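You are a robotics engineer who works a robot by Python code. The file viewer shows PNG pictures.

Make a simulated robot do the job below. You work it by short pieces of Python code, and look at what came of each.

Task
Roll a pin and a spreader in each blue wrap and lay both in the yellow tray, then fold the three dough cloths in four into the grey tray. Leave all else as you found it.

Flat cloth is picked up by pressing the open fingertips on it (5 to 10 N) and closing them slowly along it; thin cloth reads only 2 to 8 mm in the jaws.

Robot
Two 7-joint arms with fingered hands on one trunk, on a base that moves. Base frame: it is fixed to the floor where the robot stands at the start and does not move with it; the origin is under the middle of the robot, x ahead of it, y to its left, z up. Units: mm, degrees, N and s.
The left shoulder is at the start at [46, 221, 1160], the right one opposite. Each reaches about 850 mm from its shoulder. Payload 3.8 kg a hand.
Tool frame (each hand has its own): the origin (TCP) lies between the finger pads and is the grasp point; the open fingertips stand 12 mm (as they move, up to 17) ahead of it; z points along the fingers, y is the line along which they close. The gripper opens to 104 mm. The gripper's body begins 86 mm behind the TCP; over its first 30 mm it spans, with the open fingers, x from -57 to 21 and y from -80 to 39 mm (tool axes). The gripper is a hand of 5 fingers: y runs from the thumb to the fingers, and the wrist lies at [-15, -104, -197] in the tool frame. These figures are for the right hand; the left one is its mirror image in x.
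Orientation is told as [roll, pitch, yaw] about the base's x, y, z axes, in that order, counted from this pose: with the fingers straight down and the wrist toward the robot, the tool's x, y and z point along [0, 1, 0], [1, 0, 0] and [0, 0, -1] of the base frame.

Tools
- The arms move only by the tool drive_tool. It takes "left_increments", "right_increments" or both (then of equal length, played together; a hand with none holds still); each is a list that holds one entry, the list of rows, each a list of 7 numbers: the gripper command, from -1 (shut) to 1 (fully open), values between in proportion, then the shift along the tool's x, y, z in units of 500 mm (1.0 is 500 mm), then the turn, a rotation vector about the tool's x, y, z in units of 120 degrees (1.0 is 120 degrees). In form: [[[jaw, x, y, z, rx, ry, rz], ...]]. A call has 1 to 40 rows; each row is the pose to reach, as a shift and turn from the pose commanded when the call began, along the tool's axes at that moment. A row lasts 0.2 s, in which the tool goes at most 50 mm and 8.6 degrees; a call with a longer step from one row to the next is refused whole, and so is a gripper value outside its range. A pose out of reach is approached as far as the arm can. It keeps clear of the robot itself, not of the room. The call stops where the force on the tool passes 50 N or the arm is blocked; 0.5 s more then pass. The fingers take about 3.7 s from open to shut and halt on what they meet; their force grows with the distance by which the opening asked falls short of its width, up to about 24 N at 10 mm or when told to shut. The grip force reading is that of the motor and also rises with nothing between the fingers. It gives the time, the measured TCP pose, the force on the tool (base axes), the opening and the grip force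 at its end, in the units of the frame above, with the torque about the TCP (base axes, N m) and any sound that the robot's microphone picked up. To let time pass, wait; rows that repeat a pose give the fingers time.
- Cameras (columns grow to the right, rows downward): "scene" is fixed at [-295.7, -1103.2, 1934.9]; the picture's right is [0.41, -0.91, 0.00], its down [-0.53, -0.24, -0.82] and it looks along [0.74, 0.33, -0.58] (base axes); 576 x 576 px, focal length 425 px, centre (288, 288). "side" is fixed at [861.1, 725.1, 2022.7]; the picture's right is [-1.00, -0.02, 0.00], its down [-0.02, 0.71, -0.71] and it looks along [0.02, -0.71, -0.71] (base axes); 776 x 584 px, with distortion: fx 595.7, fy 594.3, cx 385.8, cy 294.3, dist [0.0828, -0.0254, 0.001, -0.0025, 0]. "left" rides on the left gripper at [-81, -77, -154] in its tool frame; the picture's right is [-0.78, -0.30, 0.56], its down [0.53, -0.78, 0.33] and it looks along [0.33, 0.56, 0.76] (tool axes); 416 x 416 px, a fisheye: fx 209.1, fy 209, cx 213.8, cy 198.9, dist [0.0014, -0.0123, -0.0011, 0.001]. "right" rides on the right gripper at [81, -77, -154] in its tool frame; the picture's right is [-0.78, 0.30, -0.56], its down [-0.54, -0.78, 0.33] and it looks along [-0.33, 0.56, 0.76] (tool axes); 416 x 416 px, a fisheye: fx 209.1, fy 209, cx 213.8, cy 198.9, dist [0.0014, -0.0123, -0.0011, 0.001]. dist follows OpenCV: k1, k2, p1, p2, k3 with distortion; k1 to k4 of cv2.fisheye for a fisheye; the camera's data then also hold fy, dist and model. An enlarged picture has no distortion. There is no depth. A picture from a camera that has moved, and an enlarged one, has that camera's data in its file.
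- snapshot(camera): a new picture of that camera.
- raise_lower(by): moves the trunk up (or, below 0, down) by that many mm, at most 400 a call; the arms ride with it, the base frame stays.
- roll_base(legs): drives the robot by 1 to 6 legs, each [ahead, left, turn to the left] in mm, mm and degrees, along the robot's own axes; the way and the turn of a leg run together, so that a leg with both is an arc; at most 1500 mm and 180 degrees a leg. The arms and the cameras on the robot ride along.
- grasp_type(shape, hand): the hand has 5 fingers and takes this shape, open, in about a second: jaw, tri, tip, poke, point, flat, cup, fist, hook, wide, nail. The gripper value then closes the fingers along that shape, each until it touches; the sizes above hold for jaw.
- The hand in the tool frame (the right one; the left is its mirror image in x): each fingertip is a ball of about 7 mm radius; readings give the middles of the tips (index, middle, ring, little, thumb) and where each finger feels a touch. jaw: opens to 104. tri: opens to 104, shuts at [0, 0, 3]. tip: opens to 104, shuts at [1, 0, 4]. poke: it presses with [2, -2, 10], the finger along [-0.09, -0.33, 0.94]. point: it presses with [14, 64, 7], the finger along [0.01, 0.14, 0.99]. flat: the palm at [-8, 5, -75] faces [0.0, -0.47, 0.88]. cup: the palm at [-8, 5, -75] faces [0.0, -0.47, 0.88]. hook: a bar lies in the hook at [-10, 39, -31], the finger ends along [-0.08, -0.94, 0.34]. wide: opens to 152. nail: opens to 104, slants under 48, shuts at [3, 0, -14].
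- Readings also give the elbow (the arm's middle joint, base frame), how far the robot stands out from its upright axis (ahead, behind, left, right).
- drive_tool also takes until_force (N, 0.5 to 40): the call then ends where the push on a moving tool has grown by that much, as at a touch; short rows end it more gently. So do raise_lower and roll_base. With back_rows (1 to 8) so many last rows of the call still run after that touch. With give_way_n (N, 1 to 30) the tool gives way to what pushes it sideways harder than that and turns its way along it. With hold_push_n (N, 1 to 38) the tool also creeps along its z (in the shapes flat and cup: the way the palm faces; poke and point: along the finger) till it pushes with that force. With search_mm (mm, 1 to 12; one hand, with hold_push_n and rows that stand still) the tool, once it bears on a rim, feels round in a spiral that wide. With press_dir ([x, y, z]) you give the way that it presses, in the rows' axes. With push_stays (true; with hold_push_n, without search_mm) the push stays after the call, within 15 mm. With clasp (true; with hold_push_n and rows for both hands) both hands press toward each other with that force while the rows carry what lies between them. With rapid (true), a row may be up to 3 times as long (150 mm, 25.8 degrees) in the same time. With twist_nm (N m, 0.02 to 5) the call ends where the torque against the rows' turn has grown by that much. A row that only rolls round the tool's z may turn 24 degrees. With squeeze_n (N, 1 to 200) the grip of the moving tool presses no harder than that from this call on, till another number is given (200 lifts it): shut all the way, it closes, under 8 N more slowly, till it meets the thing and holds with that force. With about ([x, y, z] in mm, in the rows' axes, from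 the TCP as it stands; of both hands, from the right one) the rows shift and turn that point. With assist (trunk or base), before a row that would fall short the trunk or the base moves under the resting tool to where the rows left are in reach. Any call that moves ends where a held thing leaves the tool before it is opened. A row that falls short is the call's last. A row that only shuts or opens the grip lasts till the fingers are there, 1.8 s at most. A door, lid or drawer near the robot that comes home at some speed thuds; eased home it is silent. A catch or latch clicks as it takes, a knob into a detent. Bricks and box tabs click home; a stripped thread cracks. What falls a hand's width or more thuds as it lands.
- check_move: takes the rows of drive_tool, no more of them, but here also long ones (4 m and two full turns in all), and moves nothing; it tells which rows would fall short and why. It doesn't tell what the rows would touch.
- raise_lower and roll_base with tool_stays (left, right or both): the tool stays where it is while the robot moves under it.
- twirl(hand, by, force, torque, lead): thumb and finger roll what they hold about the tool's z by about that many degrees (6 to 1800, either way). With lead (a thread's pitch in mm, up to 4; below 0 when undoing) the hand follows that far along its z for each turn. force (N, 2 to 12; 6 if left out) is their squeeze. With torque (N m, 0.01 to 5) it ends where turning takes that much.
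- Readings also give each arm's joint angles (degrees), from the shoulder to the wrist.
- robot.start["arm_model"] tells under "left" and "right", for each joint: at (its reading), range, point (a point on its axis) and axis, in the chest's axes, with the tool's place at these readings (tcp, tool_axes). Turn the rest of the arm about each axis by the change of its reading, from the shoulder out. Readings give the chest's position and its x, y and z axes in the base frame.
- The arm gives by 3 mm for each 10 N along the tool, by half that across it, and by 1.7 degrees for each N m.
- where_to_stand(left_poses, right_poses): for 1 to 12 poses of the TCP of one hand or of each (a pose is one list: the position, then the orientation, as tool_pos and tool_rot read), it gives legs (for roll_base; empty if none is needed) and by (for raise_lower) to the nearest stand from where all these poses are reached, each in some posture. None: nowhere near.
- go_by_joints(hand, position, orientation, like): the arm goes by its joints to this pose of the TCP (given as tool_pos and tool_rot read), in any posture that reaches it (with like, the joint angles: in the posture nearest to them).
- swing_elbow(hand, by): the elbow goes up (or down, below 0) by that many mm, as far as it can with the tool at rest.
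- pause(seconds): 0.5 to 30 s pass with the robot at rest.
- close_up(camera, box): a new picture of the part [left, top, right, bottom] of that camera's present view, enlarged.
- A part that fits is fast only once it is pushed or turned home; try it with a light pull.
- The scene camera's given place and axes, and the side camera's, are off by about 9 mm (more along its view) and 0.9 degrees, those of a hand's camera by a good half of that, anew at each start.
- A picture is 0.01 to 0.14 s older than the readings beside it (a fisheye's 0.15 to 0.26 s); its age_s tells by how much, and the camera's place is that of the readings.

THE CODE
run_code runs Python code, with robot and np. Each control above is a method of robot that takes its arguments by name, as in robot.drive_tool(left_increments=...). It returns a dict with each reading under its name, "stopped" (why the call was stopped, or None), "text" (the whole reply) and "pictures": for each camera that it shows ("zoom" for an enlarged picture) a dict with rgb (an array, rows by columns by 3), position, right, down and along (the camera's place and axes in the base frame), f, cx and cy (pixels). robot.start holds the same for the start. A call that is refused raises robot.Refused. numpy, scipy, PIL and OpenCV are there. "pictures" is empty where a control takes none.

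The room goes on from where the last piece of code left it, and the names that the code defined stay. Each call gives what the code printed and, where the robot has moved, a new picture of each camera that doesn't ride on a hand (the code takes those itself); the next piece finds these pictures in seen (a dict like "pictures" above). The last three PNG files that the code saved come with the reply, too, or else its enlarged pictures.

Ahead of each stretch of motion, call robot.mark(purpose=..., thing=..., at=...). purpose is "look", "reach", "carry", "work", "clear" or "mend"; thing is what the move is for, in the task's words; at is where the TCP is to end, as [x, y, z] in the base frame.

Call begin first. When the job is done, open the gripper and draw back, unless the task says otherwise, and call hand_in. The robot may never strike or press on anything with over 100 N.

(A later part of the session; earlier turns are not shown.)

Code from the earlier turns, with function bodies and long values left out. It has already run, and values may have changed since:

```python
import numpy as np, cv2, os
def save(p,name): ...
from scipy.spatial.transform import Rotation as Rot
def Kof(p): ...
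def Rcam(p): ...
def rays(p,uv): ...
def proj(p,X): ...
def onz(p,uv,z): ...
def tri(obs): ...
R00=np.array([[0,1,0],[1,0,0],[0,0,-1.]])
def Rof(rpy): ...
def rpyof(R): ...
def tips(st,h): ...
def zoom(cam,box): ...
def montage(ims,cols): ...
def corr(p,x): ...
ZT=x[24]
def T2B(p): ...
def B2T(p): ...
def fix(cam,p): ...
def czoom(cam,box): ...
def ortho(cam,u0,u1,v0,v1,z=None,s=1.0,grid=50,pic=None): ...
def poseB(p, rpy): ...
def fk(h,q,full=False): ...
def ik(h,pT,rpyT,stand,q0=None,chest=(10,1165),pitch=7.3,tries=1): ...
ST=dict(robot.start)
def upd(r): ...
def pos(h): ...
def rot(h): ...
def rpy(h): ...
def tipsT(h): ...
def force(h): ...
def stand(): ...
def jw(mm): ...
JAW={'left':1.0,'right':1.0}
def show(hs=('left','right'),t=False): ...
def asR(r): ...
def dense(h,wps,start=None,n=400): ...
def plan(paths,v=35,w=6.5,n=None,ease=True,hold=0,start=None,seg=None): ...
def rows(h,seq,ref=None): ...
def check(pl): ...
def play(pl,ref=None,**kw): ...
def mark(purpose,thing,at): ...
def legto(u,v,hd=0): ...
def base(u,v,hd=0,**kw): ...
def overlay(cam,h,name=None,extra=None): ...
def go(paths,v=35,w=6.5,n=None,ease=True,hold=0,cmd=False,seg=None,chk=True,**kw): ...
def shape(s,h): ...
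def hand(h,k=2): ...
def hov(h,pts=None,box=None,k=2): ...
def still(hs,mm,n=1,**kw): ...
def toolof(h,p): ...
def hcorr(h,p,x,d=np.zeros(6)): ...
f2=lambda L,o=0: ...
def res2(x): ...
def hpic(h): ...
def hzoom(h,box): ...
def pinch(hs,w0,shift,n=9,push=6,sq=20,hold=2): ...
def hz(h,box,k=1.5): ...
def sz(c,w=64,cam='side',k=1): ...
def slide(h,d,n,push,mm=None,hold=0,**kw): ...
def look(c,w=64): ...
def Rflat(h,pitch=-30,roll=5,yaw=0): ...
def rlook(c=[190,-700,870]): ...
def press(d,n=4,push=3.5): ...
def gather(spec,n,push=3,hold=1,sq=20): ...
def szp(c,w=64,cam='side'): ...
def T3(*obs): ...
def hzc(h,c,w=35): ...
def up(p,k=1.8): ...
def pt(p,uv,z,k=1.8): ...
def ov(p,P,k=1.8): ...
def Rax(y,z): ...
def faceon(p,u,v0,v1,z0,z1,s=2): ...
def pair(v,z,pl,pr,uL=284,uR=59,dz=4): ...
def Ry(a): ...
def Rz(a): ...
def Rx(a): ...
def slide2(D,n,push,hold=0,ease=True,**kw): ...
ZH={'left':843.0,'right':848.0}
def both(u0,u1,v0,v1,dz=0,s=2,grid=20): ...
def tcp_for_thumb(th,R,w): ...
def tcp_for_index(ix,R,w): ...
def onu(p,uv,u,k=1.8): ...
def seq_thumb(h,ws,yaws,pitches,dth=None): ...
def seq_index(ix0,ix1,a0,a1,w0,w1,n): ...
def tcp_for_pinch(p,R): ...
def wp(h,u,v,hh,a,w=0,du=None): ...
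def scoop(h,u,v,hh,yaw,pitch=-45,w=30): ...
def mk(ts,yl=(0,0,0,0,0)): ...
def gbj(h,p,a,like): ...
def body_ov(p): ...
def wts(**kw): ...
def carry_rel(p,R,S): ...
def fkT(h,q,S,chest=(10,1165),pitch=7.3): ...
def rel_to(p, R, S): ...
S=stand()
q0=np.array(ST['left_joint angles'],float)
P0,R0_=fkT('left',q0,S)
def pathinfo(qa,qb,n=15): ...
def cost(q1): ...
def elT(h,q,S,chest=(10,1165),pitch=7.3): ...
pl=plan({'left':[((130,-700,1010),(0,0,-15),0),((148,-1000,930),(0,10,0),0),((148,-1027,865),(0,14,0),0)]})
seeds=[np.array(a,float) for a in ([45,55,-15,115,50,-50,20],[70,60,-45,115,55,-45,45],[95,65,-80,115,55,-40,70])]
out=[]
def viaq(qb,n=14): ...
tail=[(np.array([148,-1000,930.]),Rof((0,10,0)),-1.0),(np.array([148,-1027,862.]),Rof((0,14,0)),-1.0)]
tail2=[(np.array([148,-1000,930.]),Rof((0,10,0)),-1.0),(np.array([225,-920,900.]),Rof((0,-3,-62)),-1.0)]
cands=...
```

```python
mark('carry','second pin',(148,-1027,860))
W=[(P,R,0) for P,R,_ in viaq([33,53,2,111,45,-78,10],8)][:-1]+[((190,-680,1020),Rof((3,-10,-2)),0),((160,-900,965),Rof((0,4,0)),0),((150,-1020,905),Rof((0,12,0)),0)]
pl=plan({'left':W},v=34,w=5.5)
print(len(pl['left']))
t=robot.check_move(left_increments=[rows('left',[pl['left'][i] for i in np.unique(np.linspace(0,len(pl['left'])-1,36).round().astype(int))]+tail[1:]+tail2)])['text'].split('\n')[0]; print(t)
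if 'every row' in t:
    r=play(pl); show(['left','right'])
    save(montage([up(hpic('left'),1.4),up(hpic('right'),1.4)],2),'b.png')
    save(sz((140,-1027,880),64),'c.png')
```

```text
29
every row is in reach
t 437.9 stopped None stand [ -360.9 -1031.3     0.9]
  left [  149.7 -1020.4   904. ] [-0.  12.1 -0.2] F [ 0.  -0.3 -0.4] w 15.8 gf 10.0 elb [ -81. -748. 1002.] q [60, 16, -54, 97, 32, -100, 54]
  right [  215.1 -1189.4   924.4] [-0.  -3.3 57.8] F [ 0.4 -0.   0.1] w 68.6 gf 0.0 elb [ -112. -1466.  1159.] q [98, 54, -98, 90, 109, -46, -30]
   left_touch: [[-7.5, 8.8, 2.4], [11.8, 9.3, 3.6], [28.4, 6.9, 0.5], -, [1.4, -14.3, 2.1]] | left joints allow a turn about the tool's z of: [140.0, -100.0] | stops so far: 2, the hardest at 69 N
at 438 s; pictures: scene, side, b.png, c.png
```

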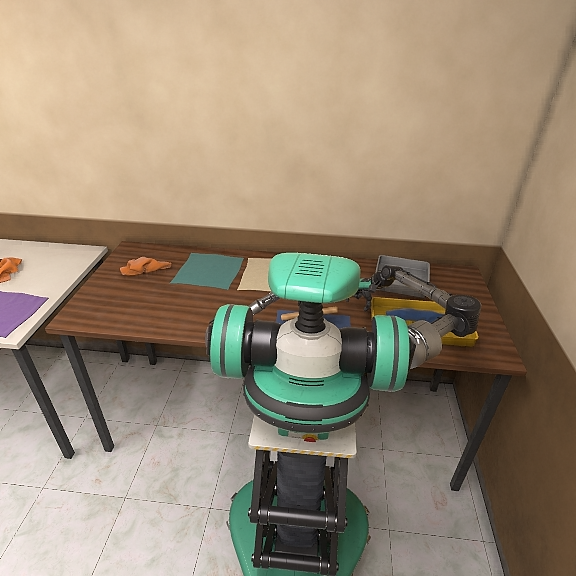

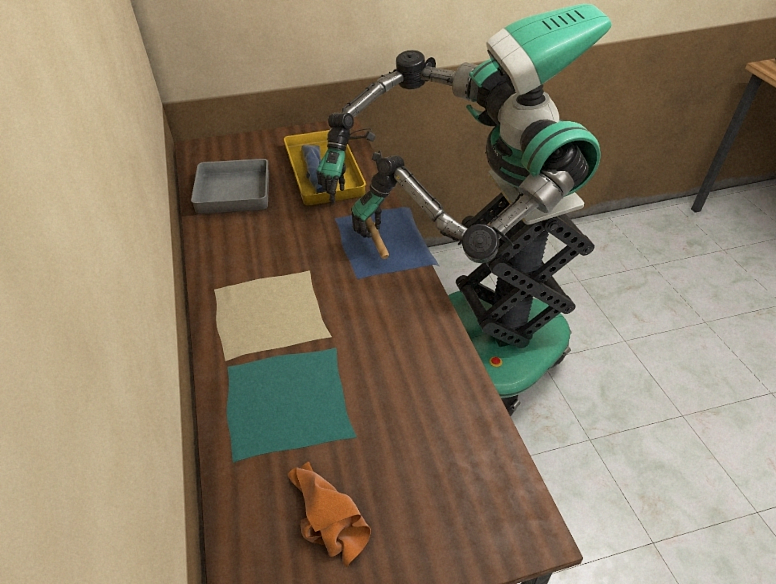

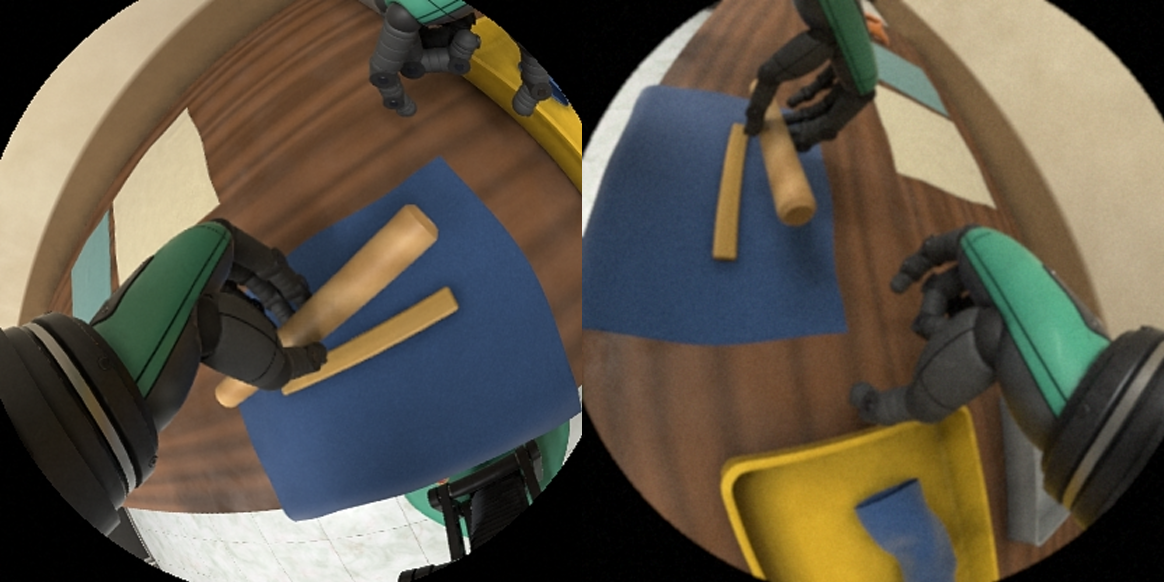

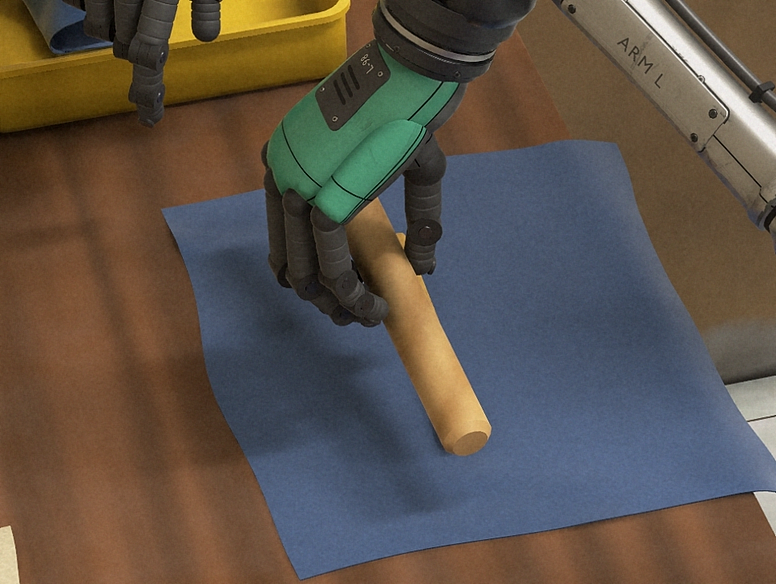

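```python
pl1=hzc('left',(150,-1125,915),30); pr1=hzc('right',(150,-1125,915),30); pl2=hzc('left',(140,-912,890),30); ps2=szp((140,-912,890),48)
ims=[up(pl1,1.5),up(pr1,1.5),up(pl2,1.5),ps2['rgb']]
print([i.shape for i in ims])
save(montage(ims,2),'a.png')
```

```text
[(624, 624, 3), (624, 624, 3), (624, 624, 3), (584, 776, 3)]
at 438 s; pictures: a.png
```

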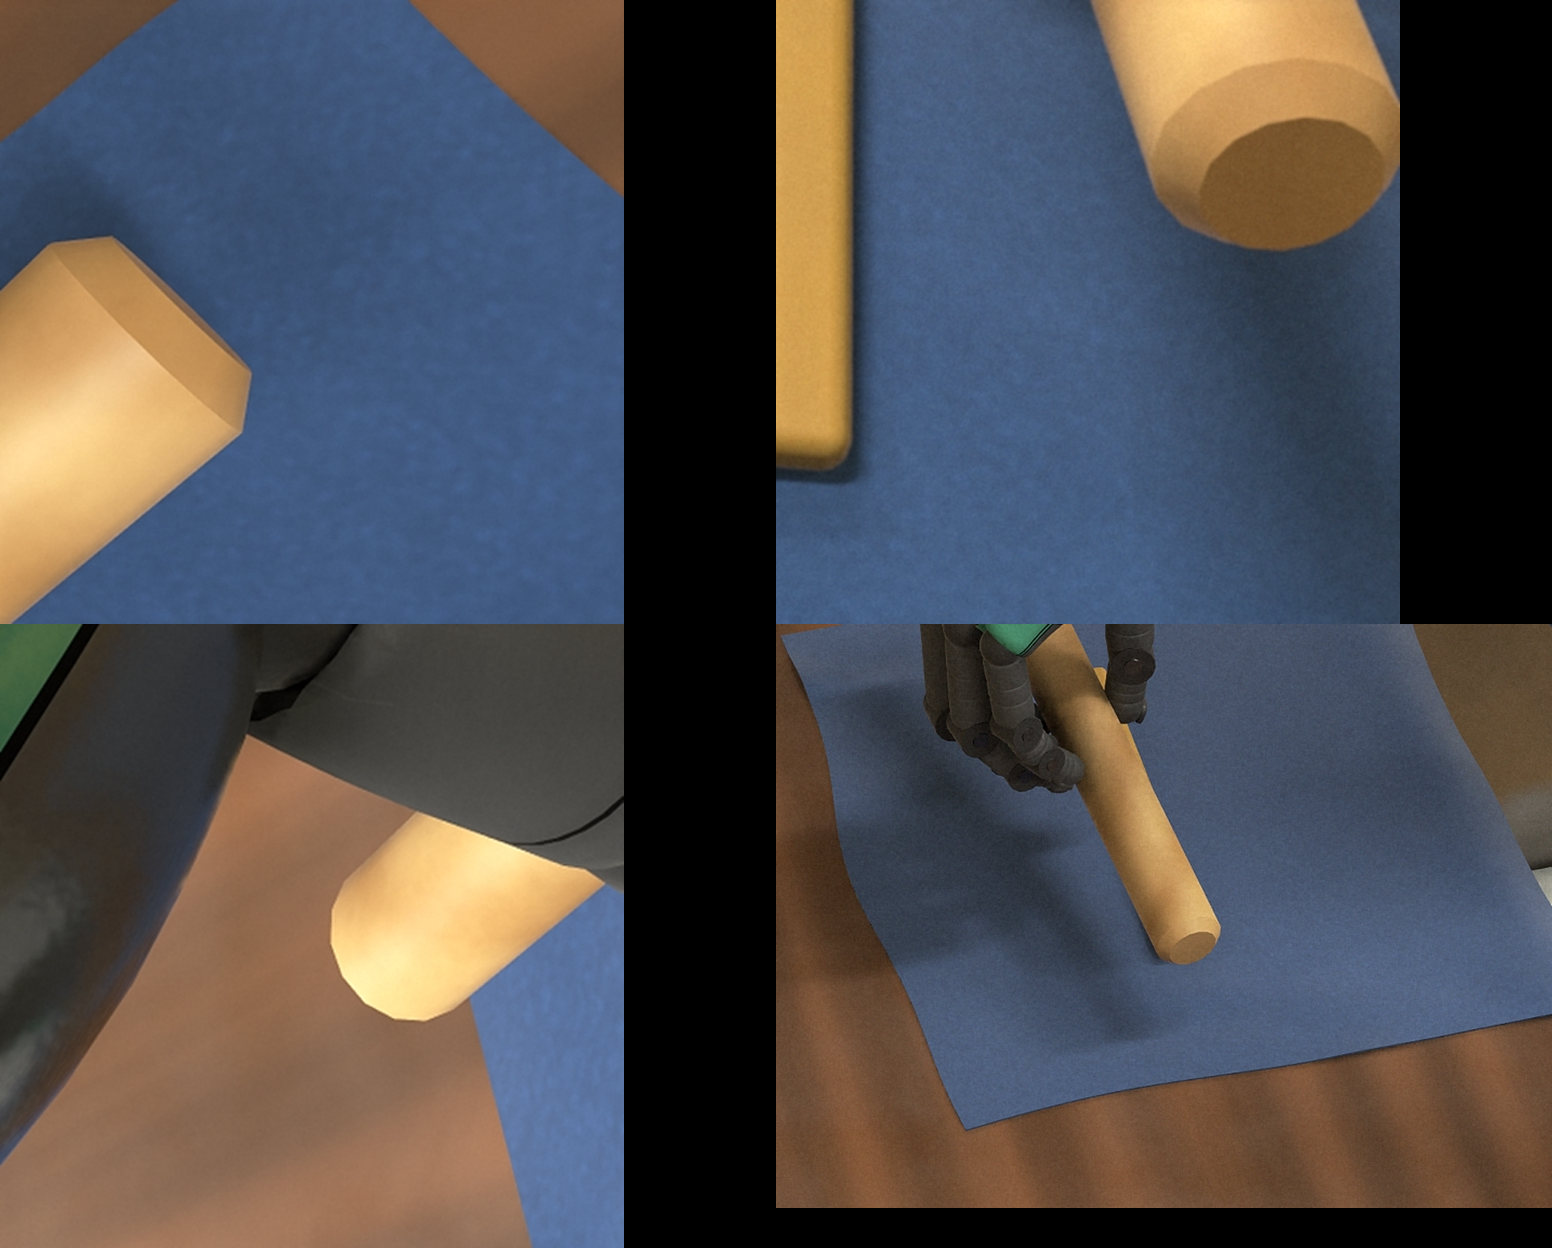

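```python
E1,e1=T3((pl1,(183,304),1.5),(pr1,(1291-776,184),1.5)); E2,e2=T3((pl2,(400,950-624+0),1.5),(ps2,(1191-776,947-624),1))
print(E1,e1,E2,e2,np.linalg.norm(E1-E2))
E1z=E1+[0,0,ZT]; E2z=E2+[0,0,ZT]
Rn=rot('left'); pn=pos('left')
print('tool',(Rn.T@(E1z-pn)).round(1),(Rn.T@(E2z-pn)).round(1))
save(ortho('left',60,260,-1200,-850,z=ZH['left']+8,s=2.5,grid=20,pic=hpic('left')),'a.png')
```

```text
[  156. -1118.    92.] [4.1, 4.1] [ 133. -908.   37.] [0.3, 0.3] 218.29796151132516
tool [-97.6   0.2 -30.4] [112.3 -11.3  28.3]
at 438 s; pictures: a.png
```

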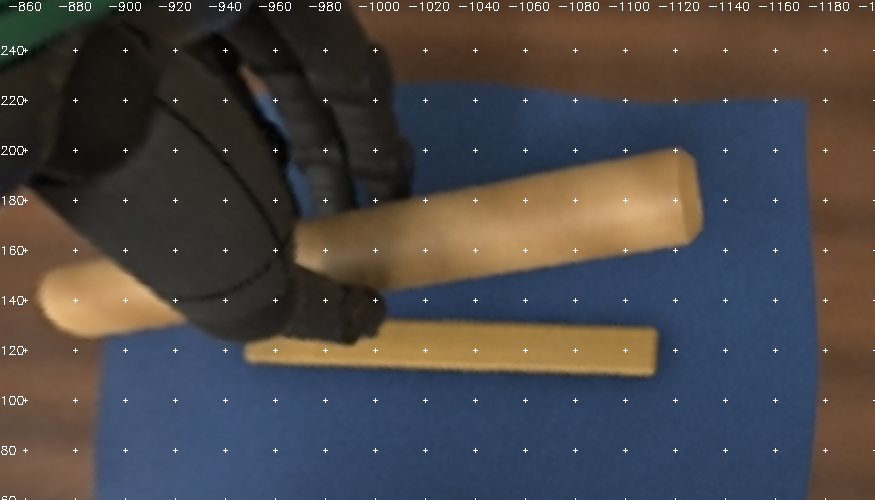

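```python
ax=np.array([209.9,-9,58.7]); ax/=np.linalg.norm(ax); cpin=np.array([7.4,-5,-1.])
def align(R,ax,des):
    a=R@ax; des=np.array(des,float)/np.linalg.norm(des); w=np.cross(a,des); return Rot.from_rotvec(w/np.linalg.norm(w)*np.arcsin(np.linalg.norm(w))).as_matrix()@R
Rp=align(Rof((0,14,0)),ax,(0.028,1,0))
tp=np.array(ST['left_fingertips']); print((Rp@(tp-cpin).T).T.round(1)); print((Rp@(np.array([0,-22,12.5])-cpin)).round(1))
def tcp_pin(c): return np.array(c,float)-Rp@cpin
print(tcp_pin((147,-1031,843+2+12.5)), Rot.from_matrix(Rp@R00.T).as_euler('xyz',degrees=True))
r=go({'left':[(tcp_pin((149,-1030,885)),Rp,0),(tcp_pin((148,-1031,868)),Rp,0)]},n=6)
show(['left'])
save(ortho('left',60,260,-1200,-850,z=ZH['left']+16,s=2.5,grid=20,pic=hpic('left')),'a.png')
save(montage([up(hzc('right',(140,-1080,855),50),1.4),sz((140,-1000,860),56)],2),'b.png')
```

```text
[[ 15.9 -13.7 -13.3]
 [ 17.7   4.3  -8.2]
 [ 18.8  18.9   0.8]
 [ 20.4  30.1  15.9]
 [-16.6  -4.3  -1.7]]
[-20.3  -2.2 -10.4]
[  150.65 -1038.16   853.48] [15.03 14.11 -4.04]
t 439.5 stopped None stand [ -360.9 -1031.3     0.9]
  left [  151.8 -1037.6   863.8] [14.8 14.2 -4. ] F [-0.2 -0.3 -0.1] w 15.8 gf 10.4 elb [ -61. -785. 1026.] q [67, 9, -68, 85, 32, -100, 50]
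   left_touch: [[-7.0, 9.5, 2.0], [11.5, 9.3, 2.7], [28.2, 6.3, 1.3], -, [1.1, -15.1, 1.9]] | left joints allow a turn about the tool's z of: [110.0, -70.0] | stops so far: 2, the hardest at 69 N
at 439 s; pictures: scene, side, a.png, b.png
```

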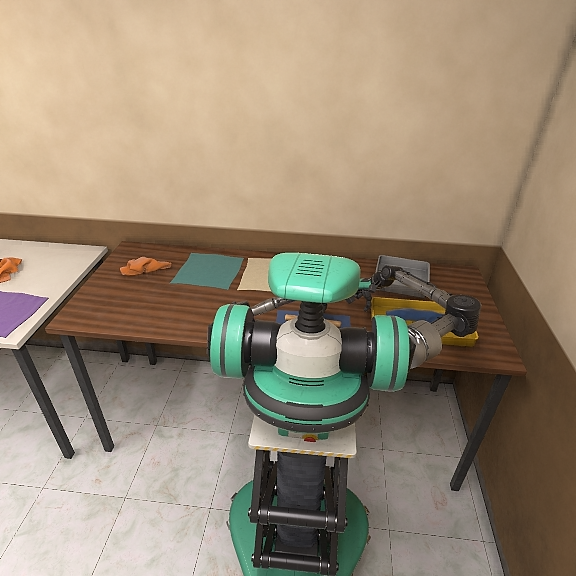

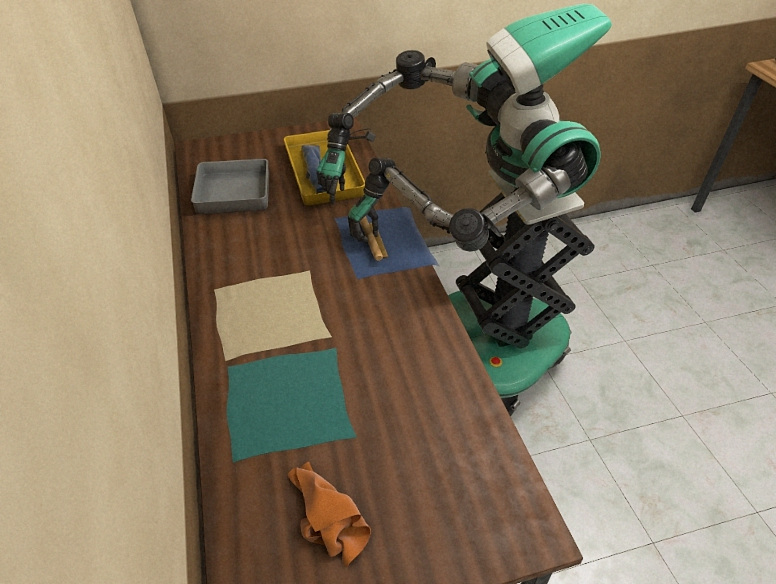

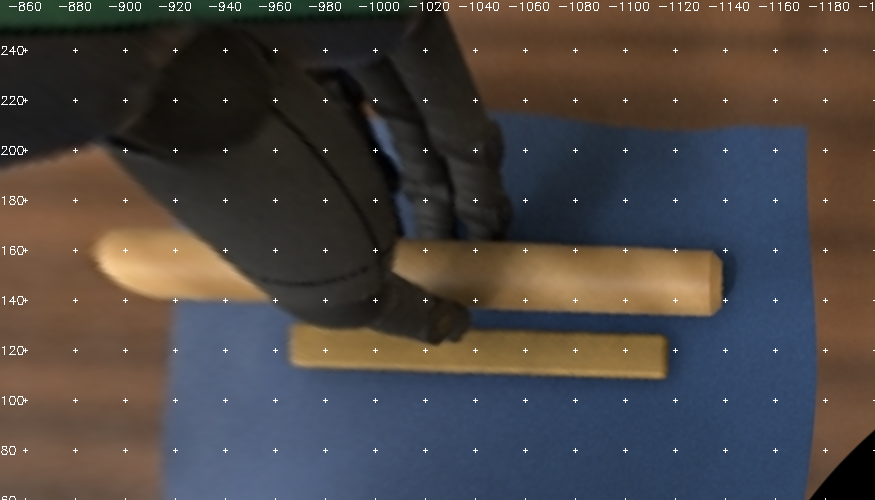

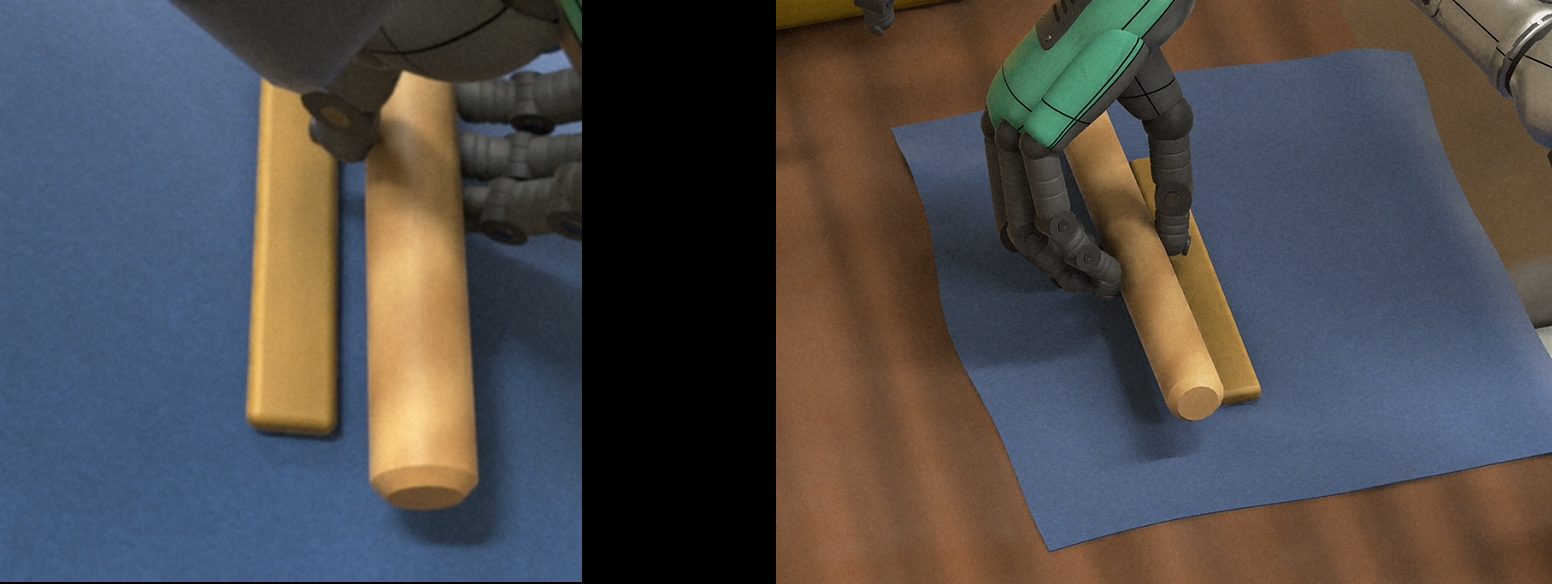

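```python
p=pos('left')
r=go({'left':[(p+[-3,0,-3],None,0),(p+[-3.5,0,-10],None,0)]},n=5,ease=False,until_force=1.0)
show(['left'])
p=pos('left')
mark('clear','second pin',p)
r=go({'left':[(p+[0,0,0.5],None,31)]},n=7,ease=False)
show(['left'])
save(montage([up(hzc('right',(140,-1080,855),50),1.4),sz((140,-1000,860),56)],2),'b.png')
```

```text
t 441.1 stopped stopped in row 5 (left hand): the force on the tool changed by as much as was asked; the commanded pose now lies on the row's line, as far along as the tool got stand [ -360.9 -1031.4     0.9]
  left [  148.6 -1038.4   859.4] [14.8 14.1 -4. ] F [ 0.  -0.2  0.2] w 15.0 gf 10.2 elb [ -63. -784. 1023.] q [67, 9, -68, 86, 31, -100, 50]
   left_touch: [[-6.8, 10.0, 3.2], [11.2, 8.7, 4.2], [25.7, 7.2, 2.8], -, [0.3, -14.9, 2.1]] | left joints allow a turn about the tool's z of: [110.0, -70.0] | stops so far: 2, the hardest at 69 N | stopped in row 5 (left hand): the force on the tool changed by as much as was asked; the commanded pose now lies on the row's line, as far along as the tool got
t 443.4 stopped None stand [ -360.9 -1031.4     0.9]
  left [  148.6 -1038.2   860.4] [14.8 14.1 -4. ] F [-0.8  0.   2.7] w 32.8 gf 0.0 elb [ -62. -784. 1023.] q [67, 9, -68, 86, 31, -100, 50]
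   left_touch: [[-10.1, 23.6, 11.3], -, -, -, -] | left joints allow a turn about the tool's z of: [110.0, -70.0] | stops so far: 2, the hardest at 69 N
at 443 s; pictures: scene, side, b.png
```

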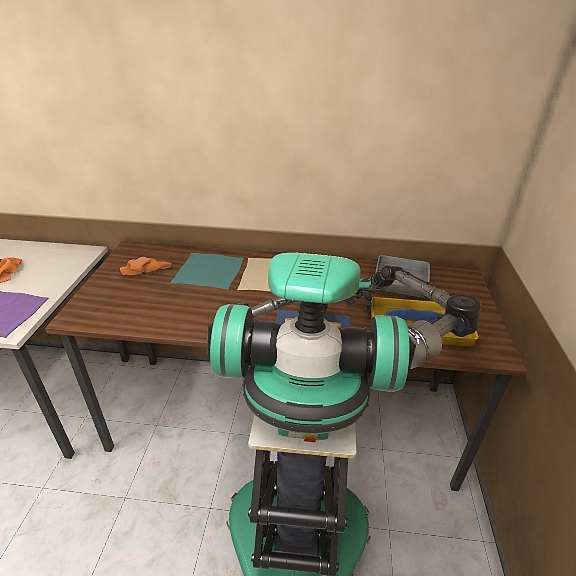

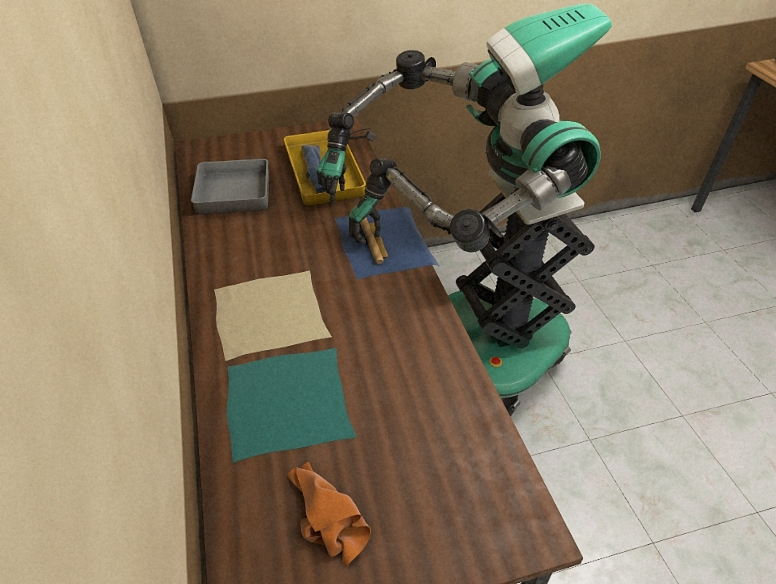

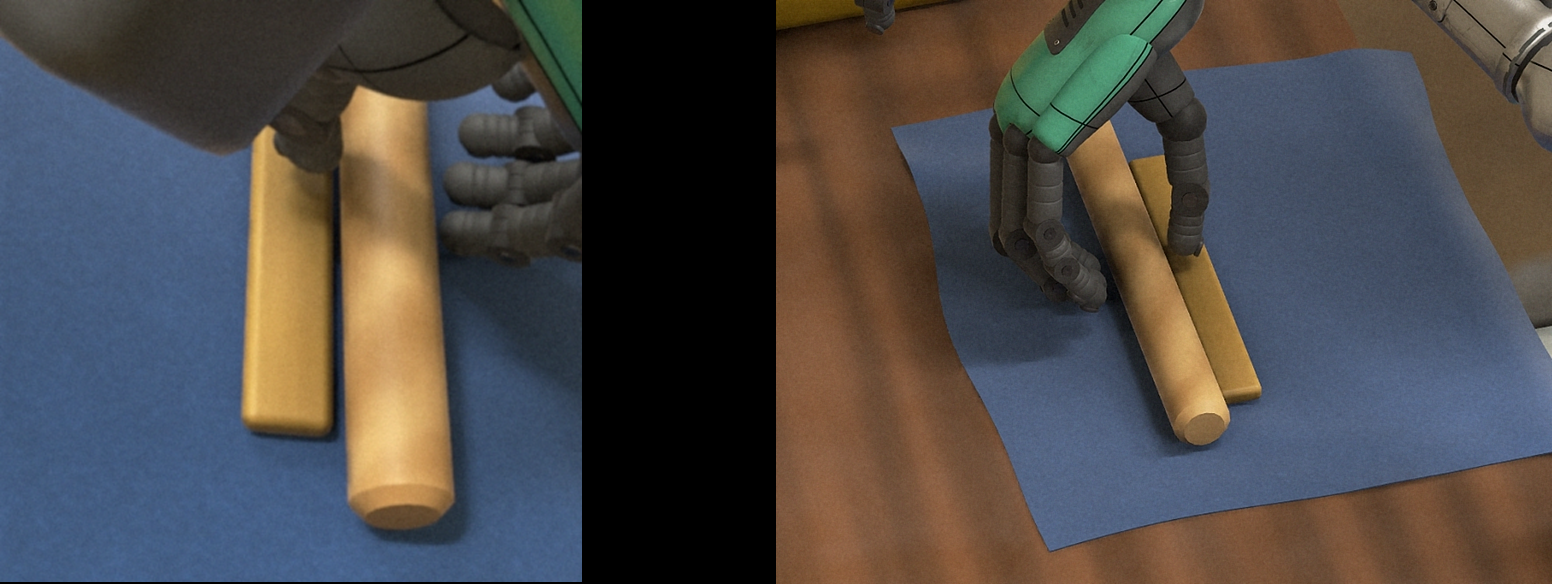

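```python
import linecache
mark('clear','second pin',(200,-900,915))
p=pos('left')
go({'left':[(p+[3,3,28],None,36),((180,-965,915),(4,5,-30),50),((212,-915,912),(0,-3,-56),68)]},v=26)
shape('tip','left'); shape('tip','right')
RL=Rof((0,-3,-62)); RR=Rof((0,-3,62))
mark('reach','blue wrap B (far corners)',tcp_for_thumb((205,-889,851),RL,68))
go({'left':[(tcp_for_thumb((205,-889,872),RL,68),RL,68)],'right':[(tcp_for_thumb((213,-1161,877),RR,68),RR,68)]},v=25,n=8); show(['left','right'])
print(tipsT('left')[[0,4]].round(0),tipsT('right')[[0,4]].round(0))
save(montage(both(80,300,-1230,-830,dz=1,s=2.2,grid=20),1),'a.png')
save(ortho('side',-60,300,-1250,-830,z=ZT+2,s=2,grid=20),'b.png')
```

```text
t 450.3 stopped None stand [ -360.9 -1031.4     0.9]
  left [ 224.2 -924.9  877.1] [  0.1  -2.9 -61.8] F [-0.  -0.4  0.2] w 64.7 gf 0.2 elb [-104. -662. 1027.] q [61, 34, -51, 81, 78, -65, -32]
  right [  232.  -1124.6   882.3] [-0.1 -3.1 61.8] F [ 0.4 -0.2  0.1] w 67.5 gf 0.0 elb [  -73. -1420.  1137.] q [92, 42, -97, 81, 108, -43, -32]
   left joints allow a turn about the tool's z of: [60.0, -130.0] | right joints allow a turn about the tool's z of: [180.0, -60.0] | stops so far: 2, the hardest at 69 N
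[[ 242. -961.  875.]
 [ 204. -890.  873.]] [[  251. -1090.   881.]
 [  212. -1162.   877.]]
at 450 s; pictures: scene, side, a.png, b.png
```

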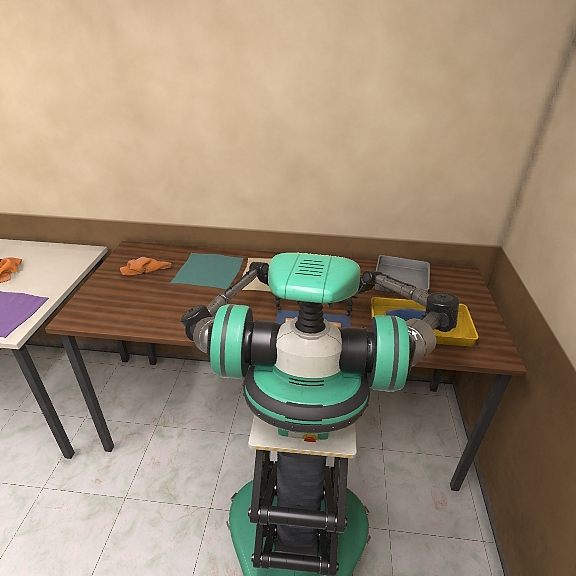

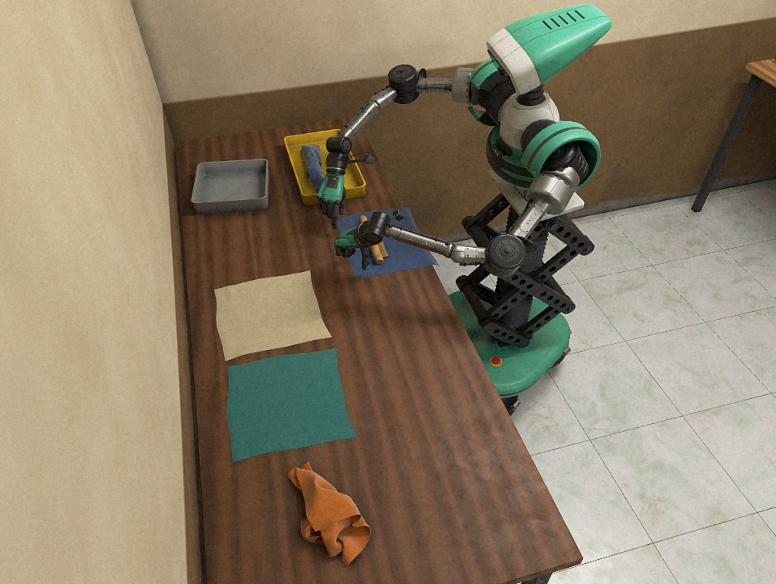

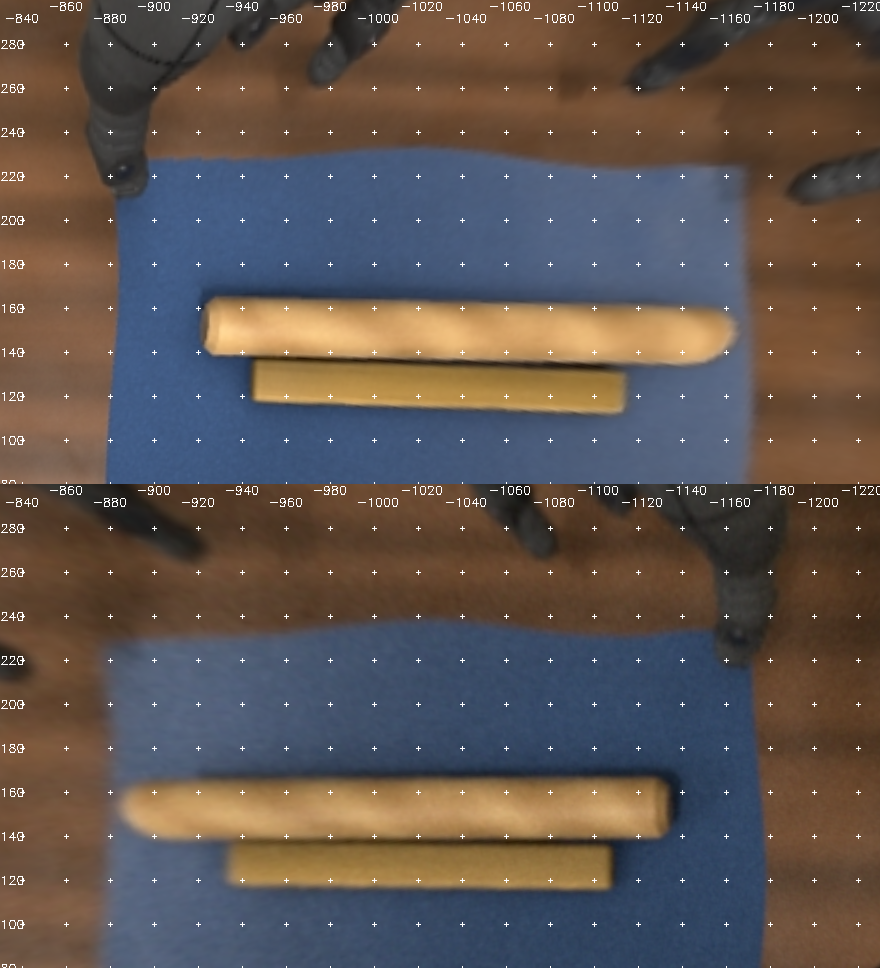

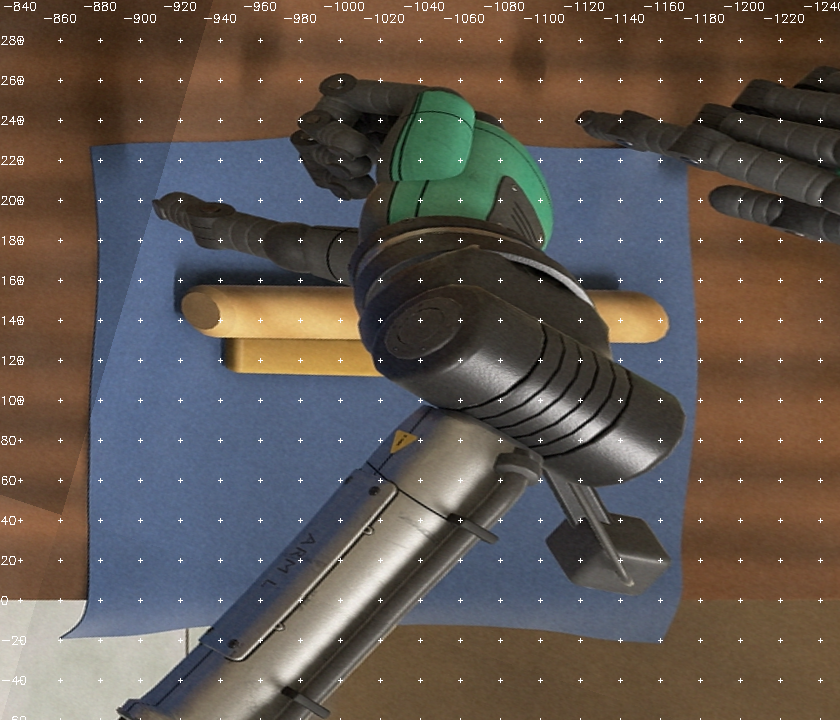

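```python
go({'left':[(tcp_for_thumb((206,-892,851),RL,69),RL,70)],'right':[(tcp_for_thumb((212,-1162.5,857.5),RR,70),RR,68)]},v=12)
press(['left','right'],3,3); show(['left','right'])
mark('work','blue wrap B (raise the far edge)',pos('left')+[0,-20,0])
slide2({'left':(0,-20,0),'right':(0,20,0)},4,3); show(['left','right'])
print(tipsT('left')[[0,4]].round(0),tipsT('right')[[0,4]].round(0))
pL=hzc('left',[210,-955,850],60); pR=hzc('right',[215,-1100,850],60)
save(montage([up(pL),up(pR)],2),'a.png')
save(sz((200,-1020,850),64),'b.png')
```

```text
t 452.9 stopped None stand [ -361.  -1031.3     0.9]
  left [ 225.5 -928.   853.8] [  0.1  -2.9 -62.3] F [ 0.  -0.3  2. ] w 67.3 gf 0.1 elb [-105. -668. 1019.] q [60, 32, -52, 78, 77, -63, -34]
  right [  231.5 -1125.7   863.3] [ 0.1 -2.8 62. ] F [0.2 0.2 2.9] w 70.0 gf 0.0 elb [  -71. -1416.  1131.] q [91, 41, -98, 79, 109, -41, -34]
   left_mean force: [-0.13, -0.22, 0.5] | right_mean force: [0.16, 0.3, 3.49] | left joints allow a turn about the tool's z of: [60.0, -180.0] | right joints allow a turn about the tool's z of: [10.0, -60.0] | stops so far: 2, the hardest at 69 N
t 454.2 stopped None stand [ -360.9 -1031.4     0.9]
  left [ 224.7 -948.7  853.8] [  0.1  -2.8 -62.3] F [-0.   0.2  1.9] w 65.6 gf 0.1 elb [-100. -678. 1017.] q [60, 30, -52, 78, 75, -63, -32]
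  right [  231.1 -1105.8   862.8] [ 0.1 -2.8 62.1] F [ 0.2 -0.9  3.7] w 66.7 gf 0.1 elb [  -64. -1405.  1131.] q [91, 39, -99, 79, 107, -40, -31]
   left joints allow a turn about the tool's z of: [60.0, -170.0] | right joints allow a turn about the tool's z of: [10.0, -60.0] | stops so far: 2, the hardest at 69 N
[[ 244. -985.  852.]
 [ 205. -912.  848.]] [[  250. -1070.   861.]
 [  211. -1144.   858.]]
at 454 s; pictures: scene, side, a.png, b.png
```

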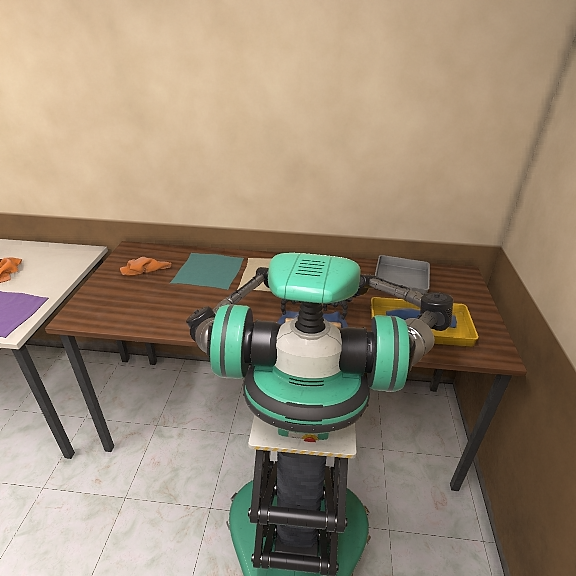

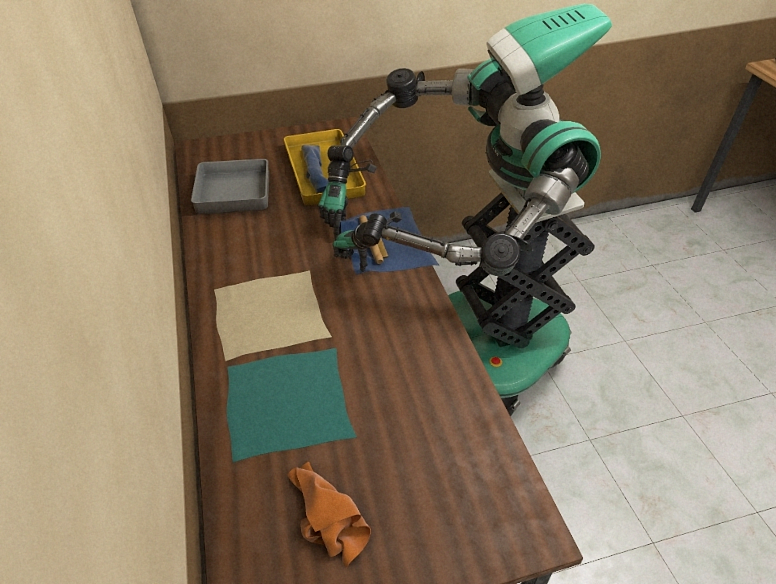

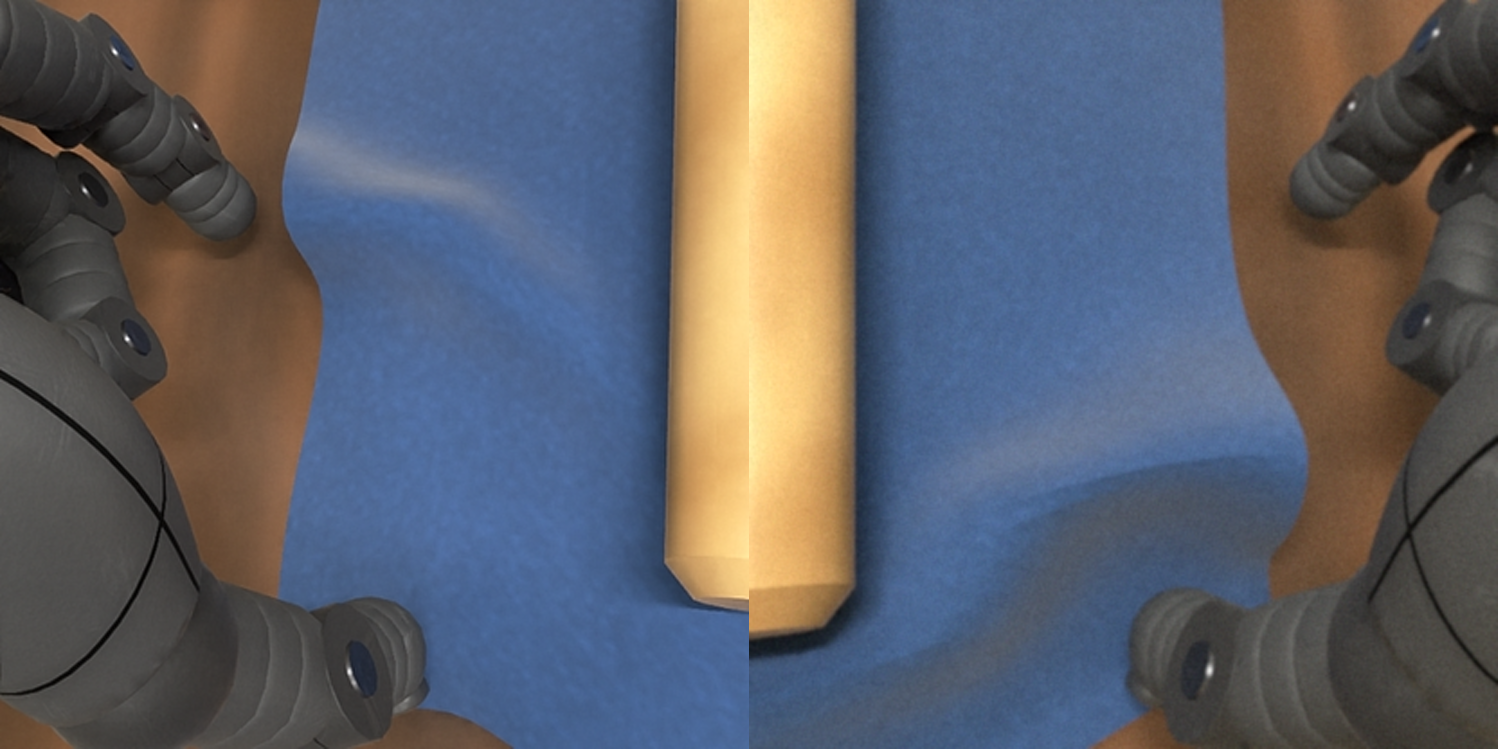

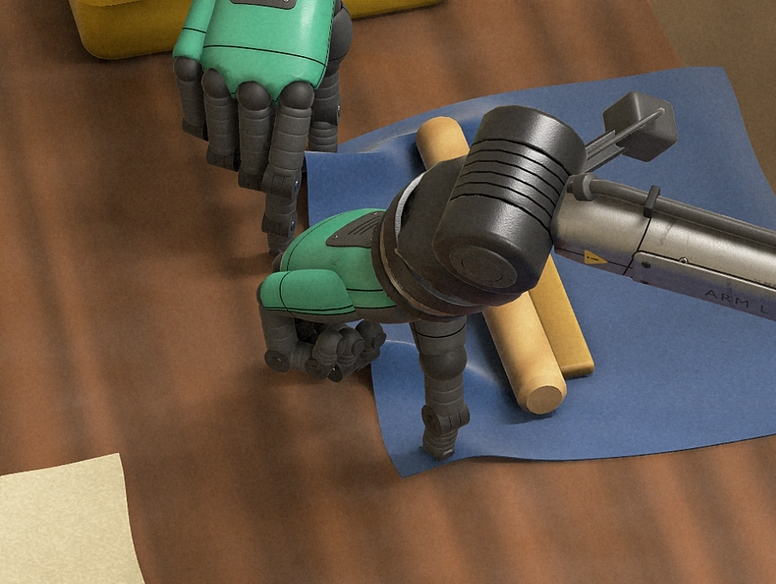

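```python
for uv in [(318,5),(305,90),(297,130),(283,200),(295,250),(322,300),(315,380),(295,490),(280,590)]:
    print('L',uv,pt(pL,uv,841.5),onu(pL,uv,228.5))
for uv in [(1222,20),(1228,230),(1245,310),(1275,385),(1305,440),(1306,490),(1290,530),(1272,560),(1270,600)]:
    uv=(uv[0]-749,uv[1]); print('R',uv,pt(pR,uv,851),onu(pR,uv,233))
# other-hand views of the arches
save(montage([up(hzc('right',[228,-975,850],30)),up(hzc('left',[228,-1115,850],30))],2),'a.png')
save(sz((228,-1030,850),48,'scene'),'b.png')
```

```text
L (318, 5) [[  233. -1029.   842.]] [  228. -1024.   848.]
L (305, 90) [[  234. -1011.   842.]] [  228. -1006.   849.]
L (297, 130) [[  235. -1002.   842.]] [ 228. -997.  850.]
L (283, 200) [[ 236. -988.  842.]] [ 228. -983.  851.]
L (295, 250) [[ 232. -978.  842.]] [ 228. -976.  846.]
L (322, 300) [[ 225. -968.  842.]] [ 228. -970.  836.]
L (315, 380) [[ 224. -954.  842.]] [ 228. -955.  835.]
L (295, 490) [[ 226. -935.  842.]] [ 228. -936.  838.]
L (280, 590) [[ 227. -920.  842.]] [ 228. -920.  839.]
R (473, 20) [[  237. -1035.   851.]] [  233. -1039.   857.]
R (479, 230) [[  233. -1078.   851.]] [  233. -1078.   851.]
R (496, 310) [[  234. -1093.   851.]] [  233. -1093.   853.]
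R (526, 385) [[  239. -1106.   851.]] [  233. -1108.   859.]
R (556, 440) [[  244. -1115.   851.]] [  233. -1118.   865.]
R (557, 490) [[  242. -1124.   851.]] [  233. -1125.   863.]
R (541, 530) [[  238. -1130.   851.]] [  233. -1130.   858.]
R (523, 560) [[  234. -1134.   851.]] [  233. -1134.   852.]
R (521, 600) [[  232. -1140.   851.]] [  233. -1140.   850.]
at 454 s; pictures: a.png, b.png
```

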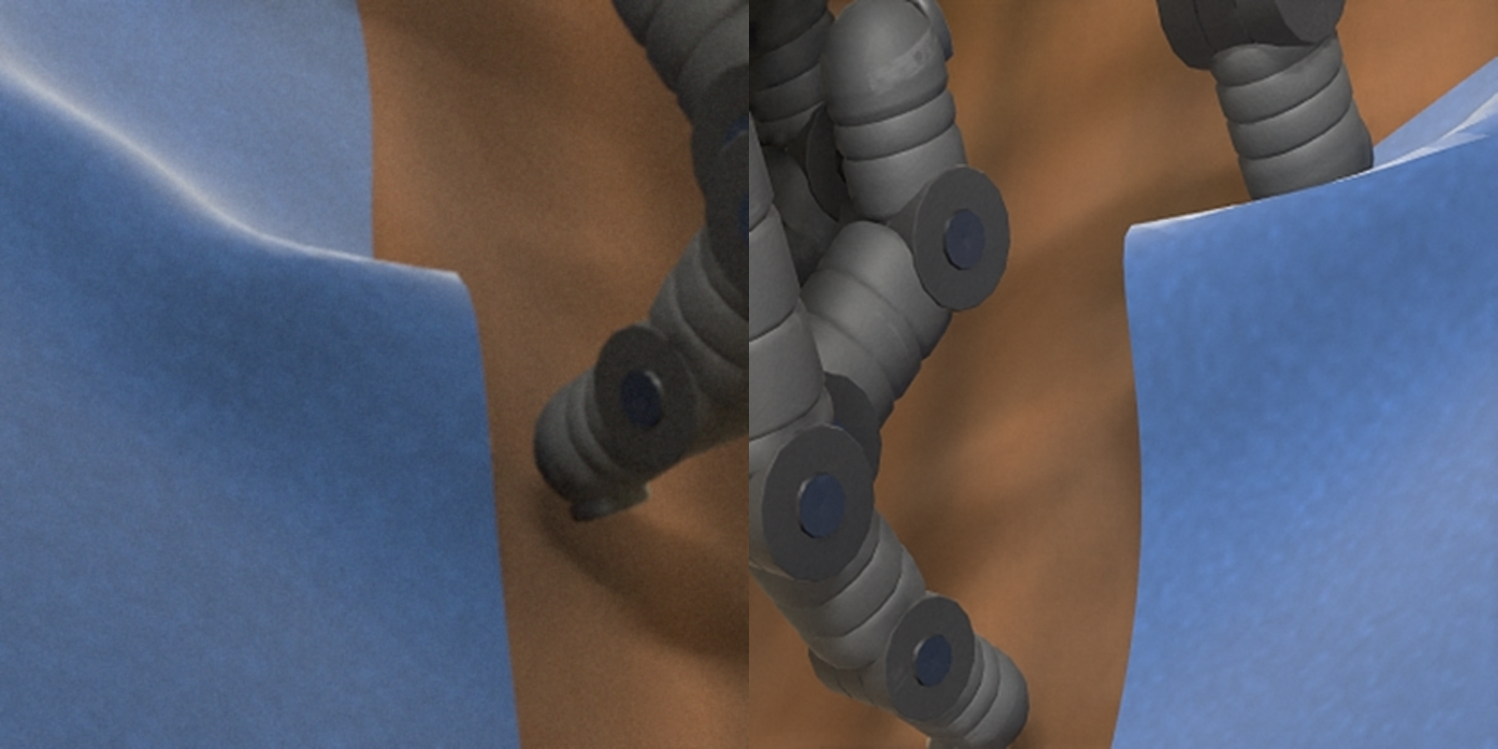

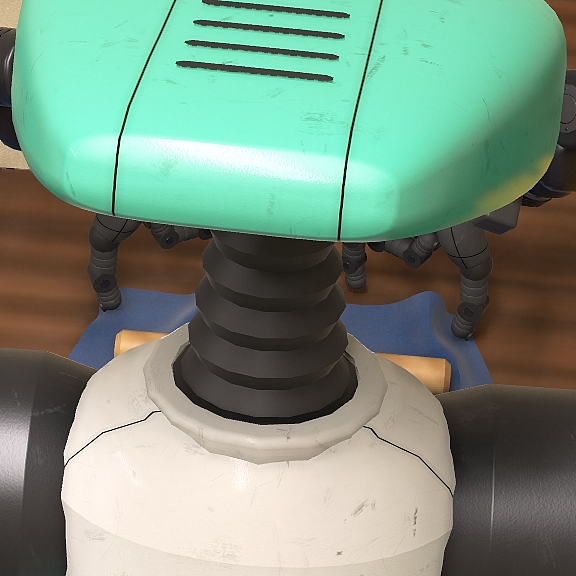

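```python
TH_={h:tipsT(h)[4].copy() for h in('left','right')}
ws=[63,58,53,48,43,38,33,30]; f=np.minimum(1,np.arange(1,9)/6)
wl=[62,57,52,47,42,37,33,31]
dth=[(0,-x,0) for x in (3,8,13,18,24,29,33,35)]
mark('reach','blue wrap B (far edge)',(225,-965,853))
play({'left':seq_thumb('left',wl,-62+11*f,-2.8+1.8*f,dth),'right':seq_thumb('right',ws,62-14*f,-2.9+2*f)},hold_push_n=2,squeeze_n=5); show(['left','right'])
print(tipsT('left')[[0,4]].round(0),tipsT('right')[[0,4]].round(0))
pL=hzc('left',[212,-970,850],50); pR=hzc('right',[220,-1118,850],50)
save(montage([up(pL),up(pR)],2),'a.png')
pL2=hzc('right',[222,-975,850],30); pR2=hzc('left',[228,-1115,850],30)
save(montage([up(pL2),up(pR2)],2),'b.png')
```

```text
t 456.5 stopped None stand [ -360.9 -1031.4     0.9]
  left [ 220.7 -963.7  853.2] [  0.   -1.1 -51. ] F [-0.2 -0.   0.4] w 30.8 gf 0.1 elb [-101. -678. 1014.] q [60, 30, -54, 84, 64, -62, -12]
  right [  225.5 -1126.8   861. ] [ 0.1 -0.9 48.1] F [ 0.5 -0.1  0.3] w 31.9 gf 0.1 elb [  -75. -1423.  1150.] q [96, 43, -106, 88, 92, -36, -4]
   left joints allow a turn about the tool's z of: [70.0, -160.0] | right joints allow a turn about the tool's z of: [160.0, -80.0] | stops so far: 2, the hardest at 69 N
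[[ 232. -979.  850.]
 [ 205. -944.  850.]] [[  239. -1112.   858.]
 [  210. -1144.   859.]]
at 457 s; pictures: scene, side, a.png, b.png
```

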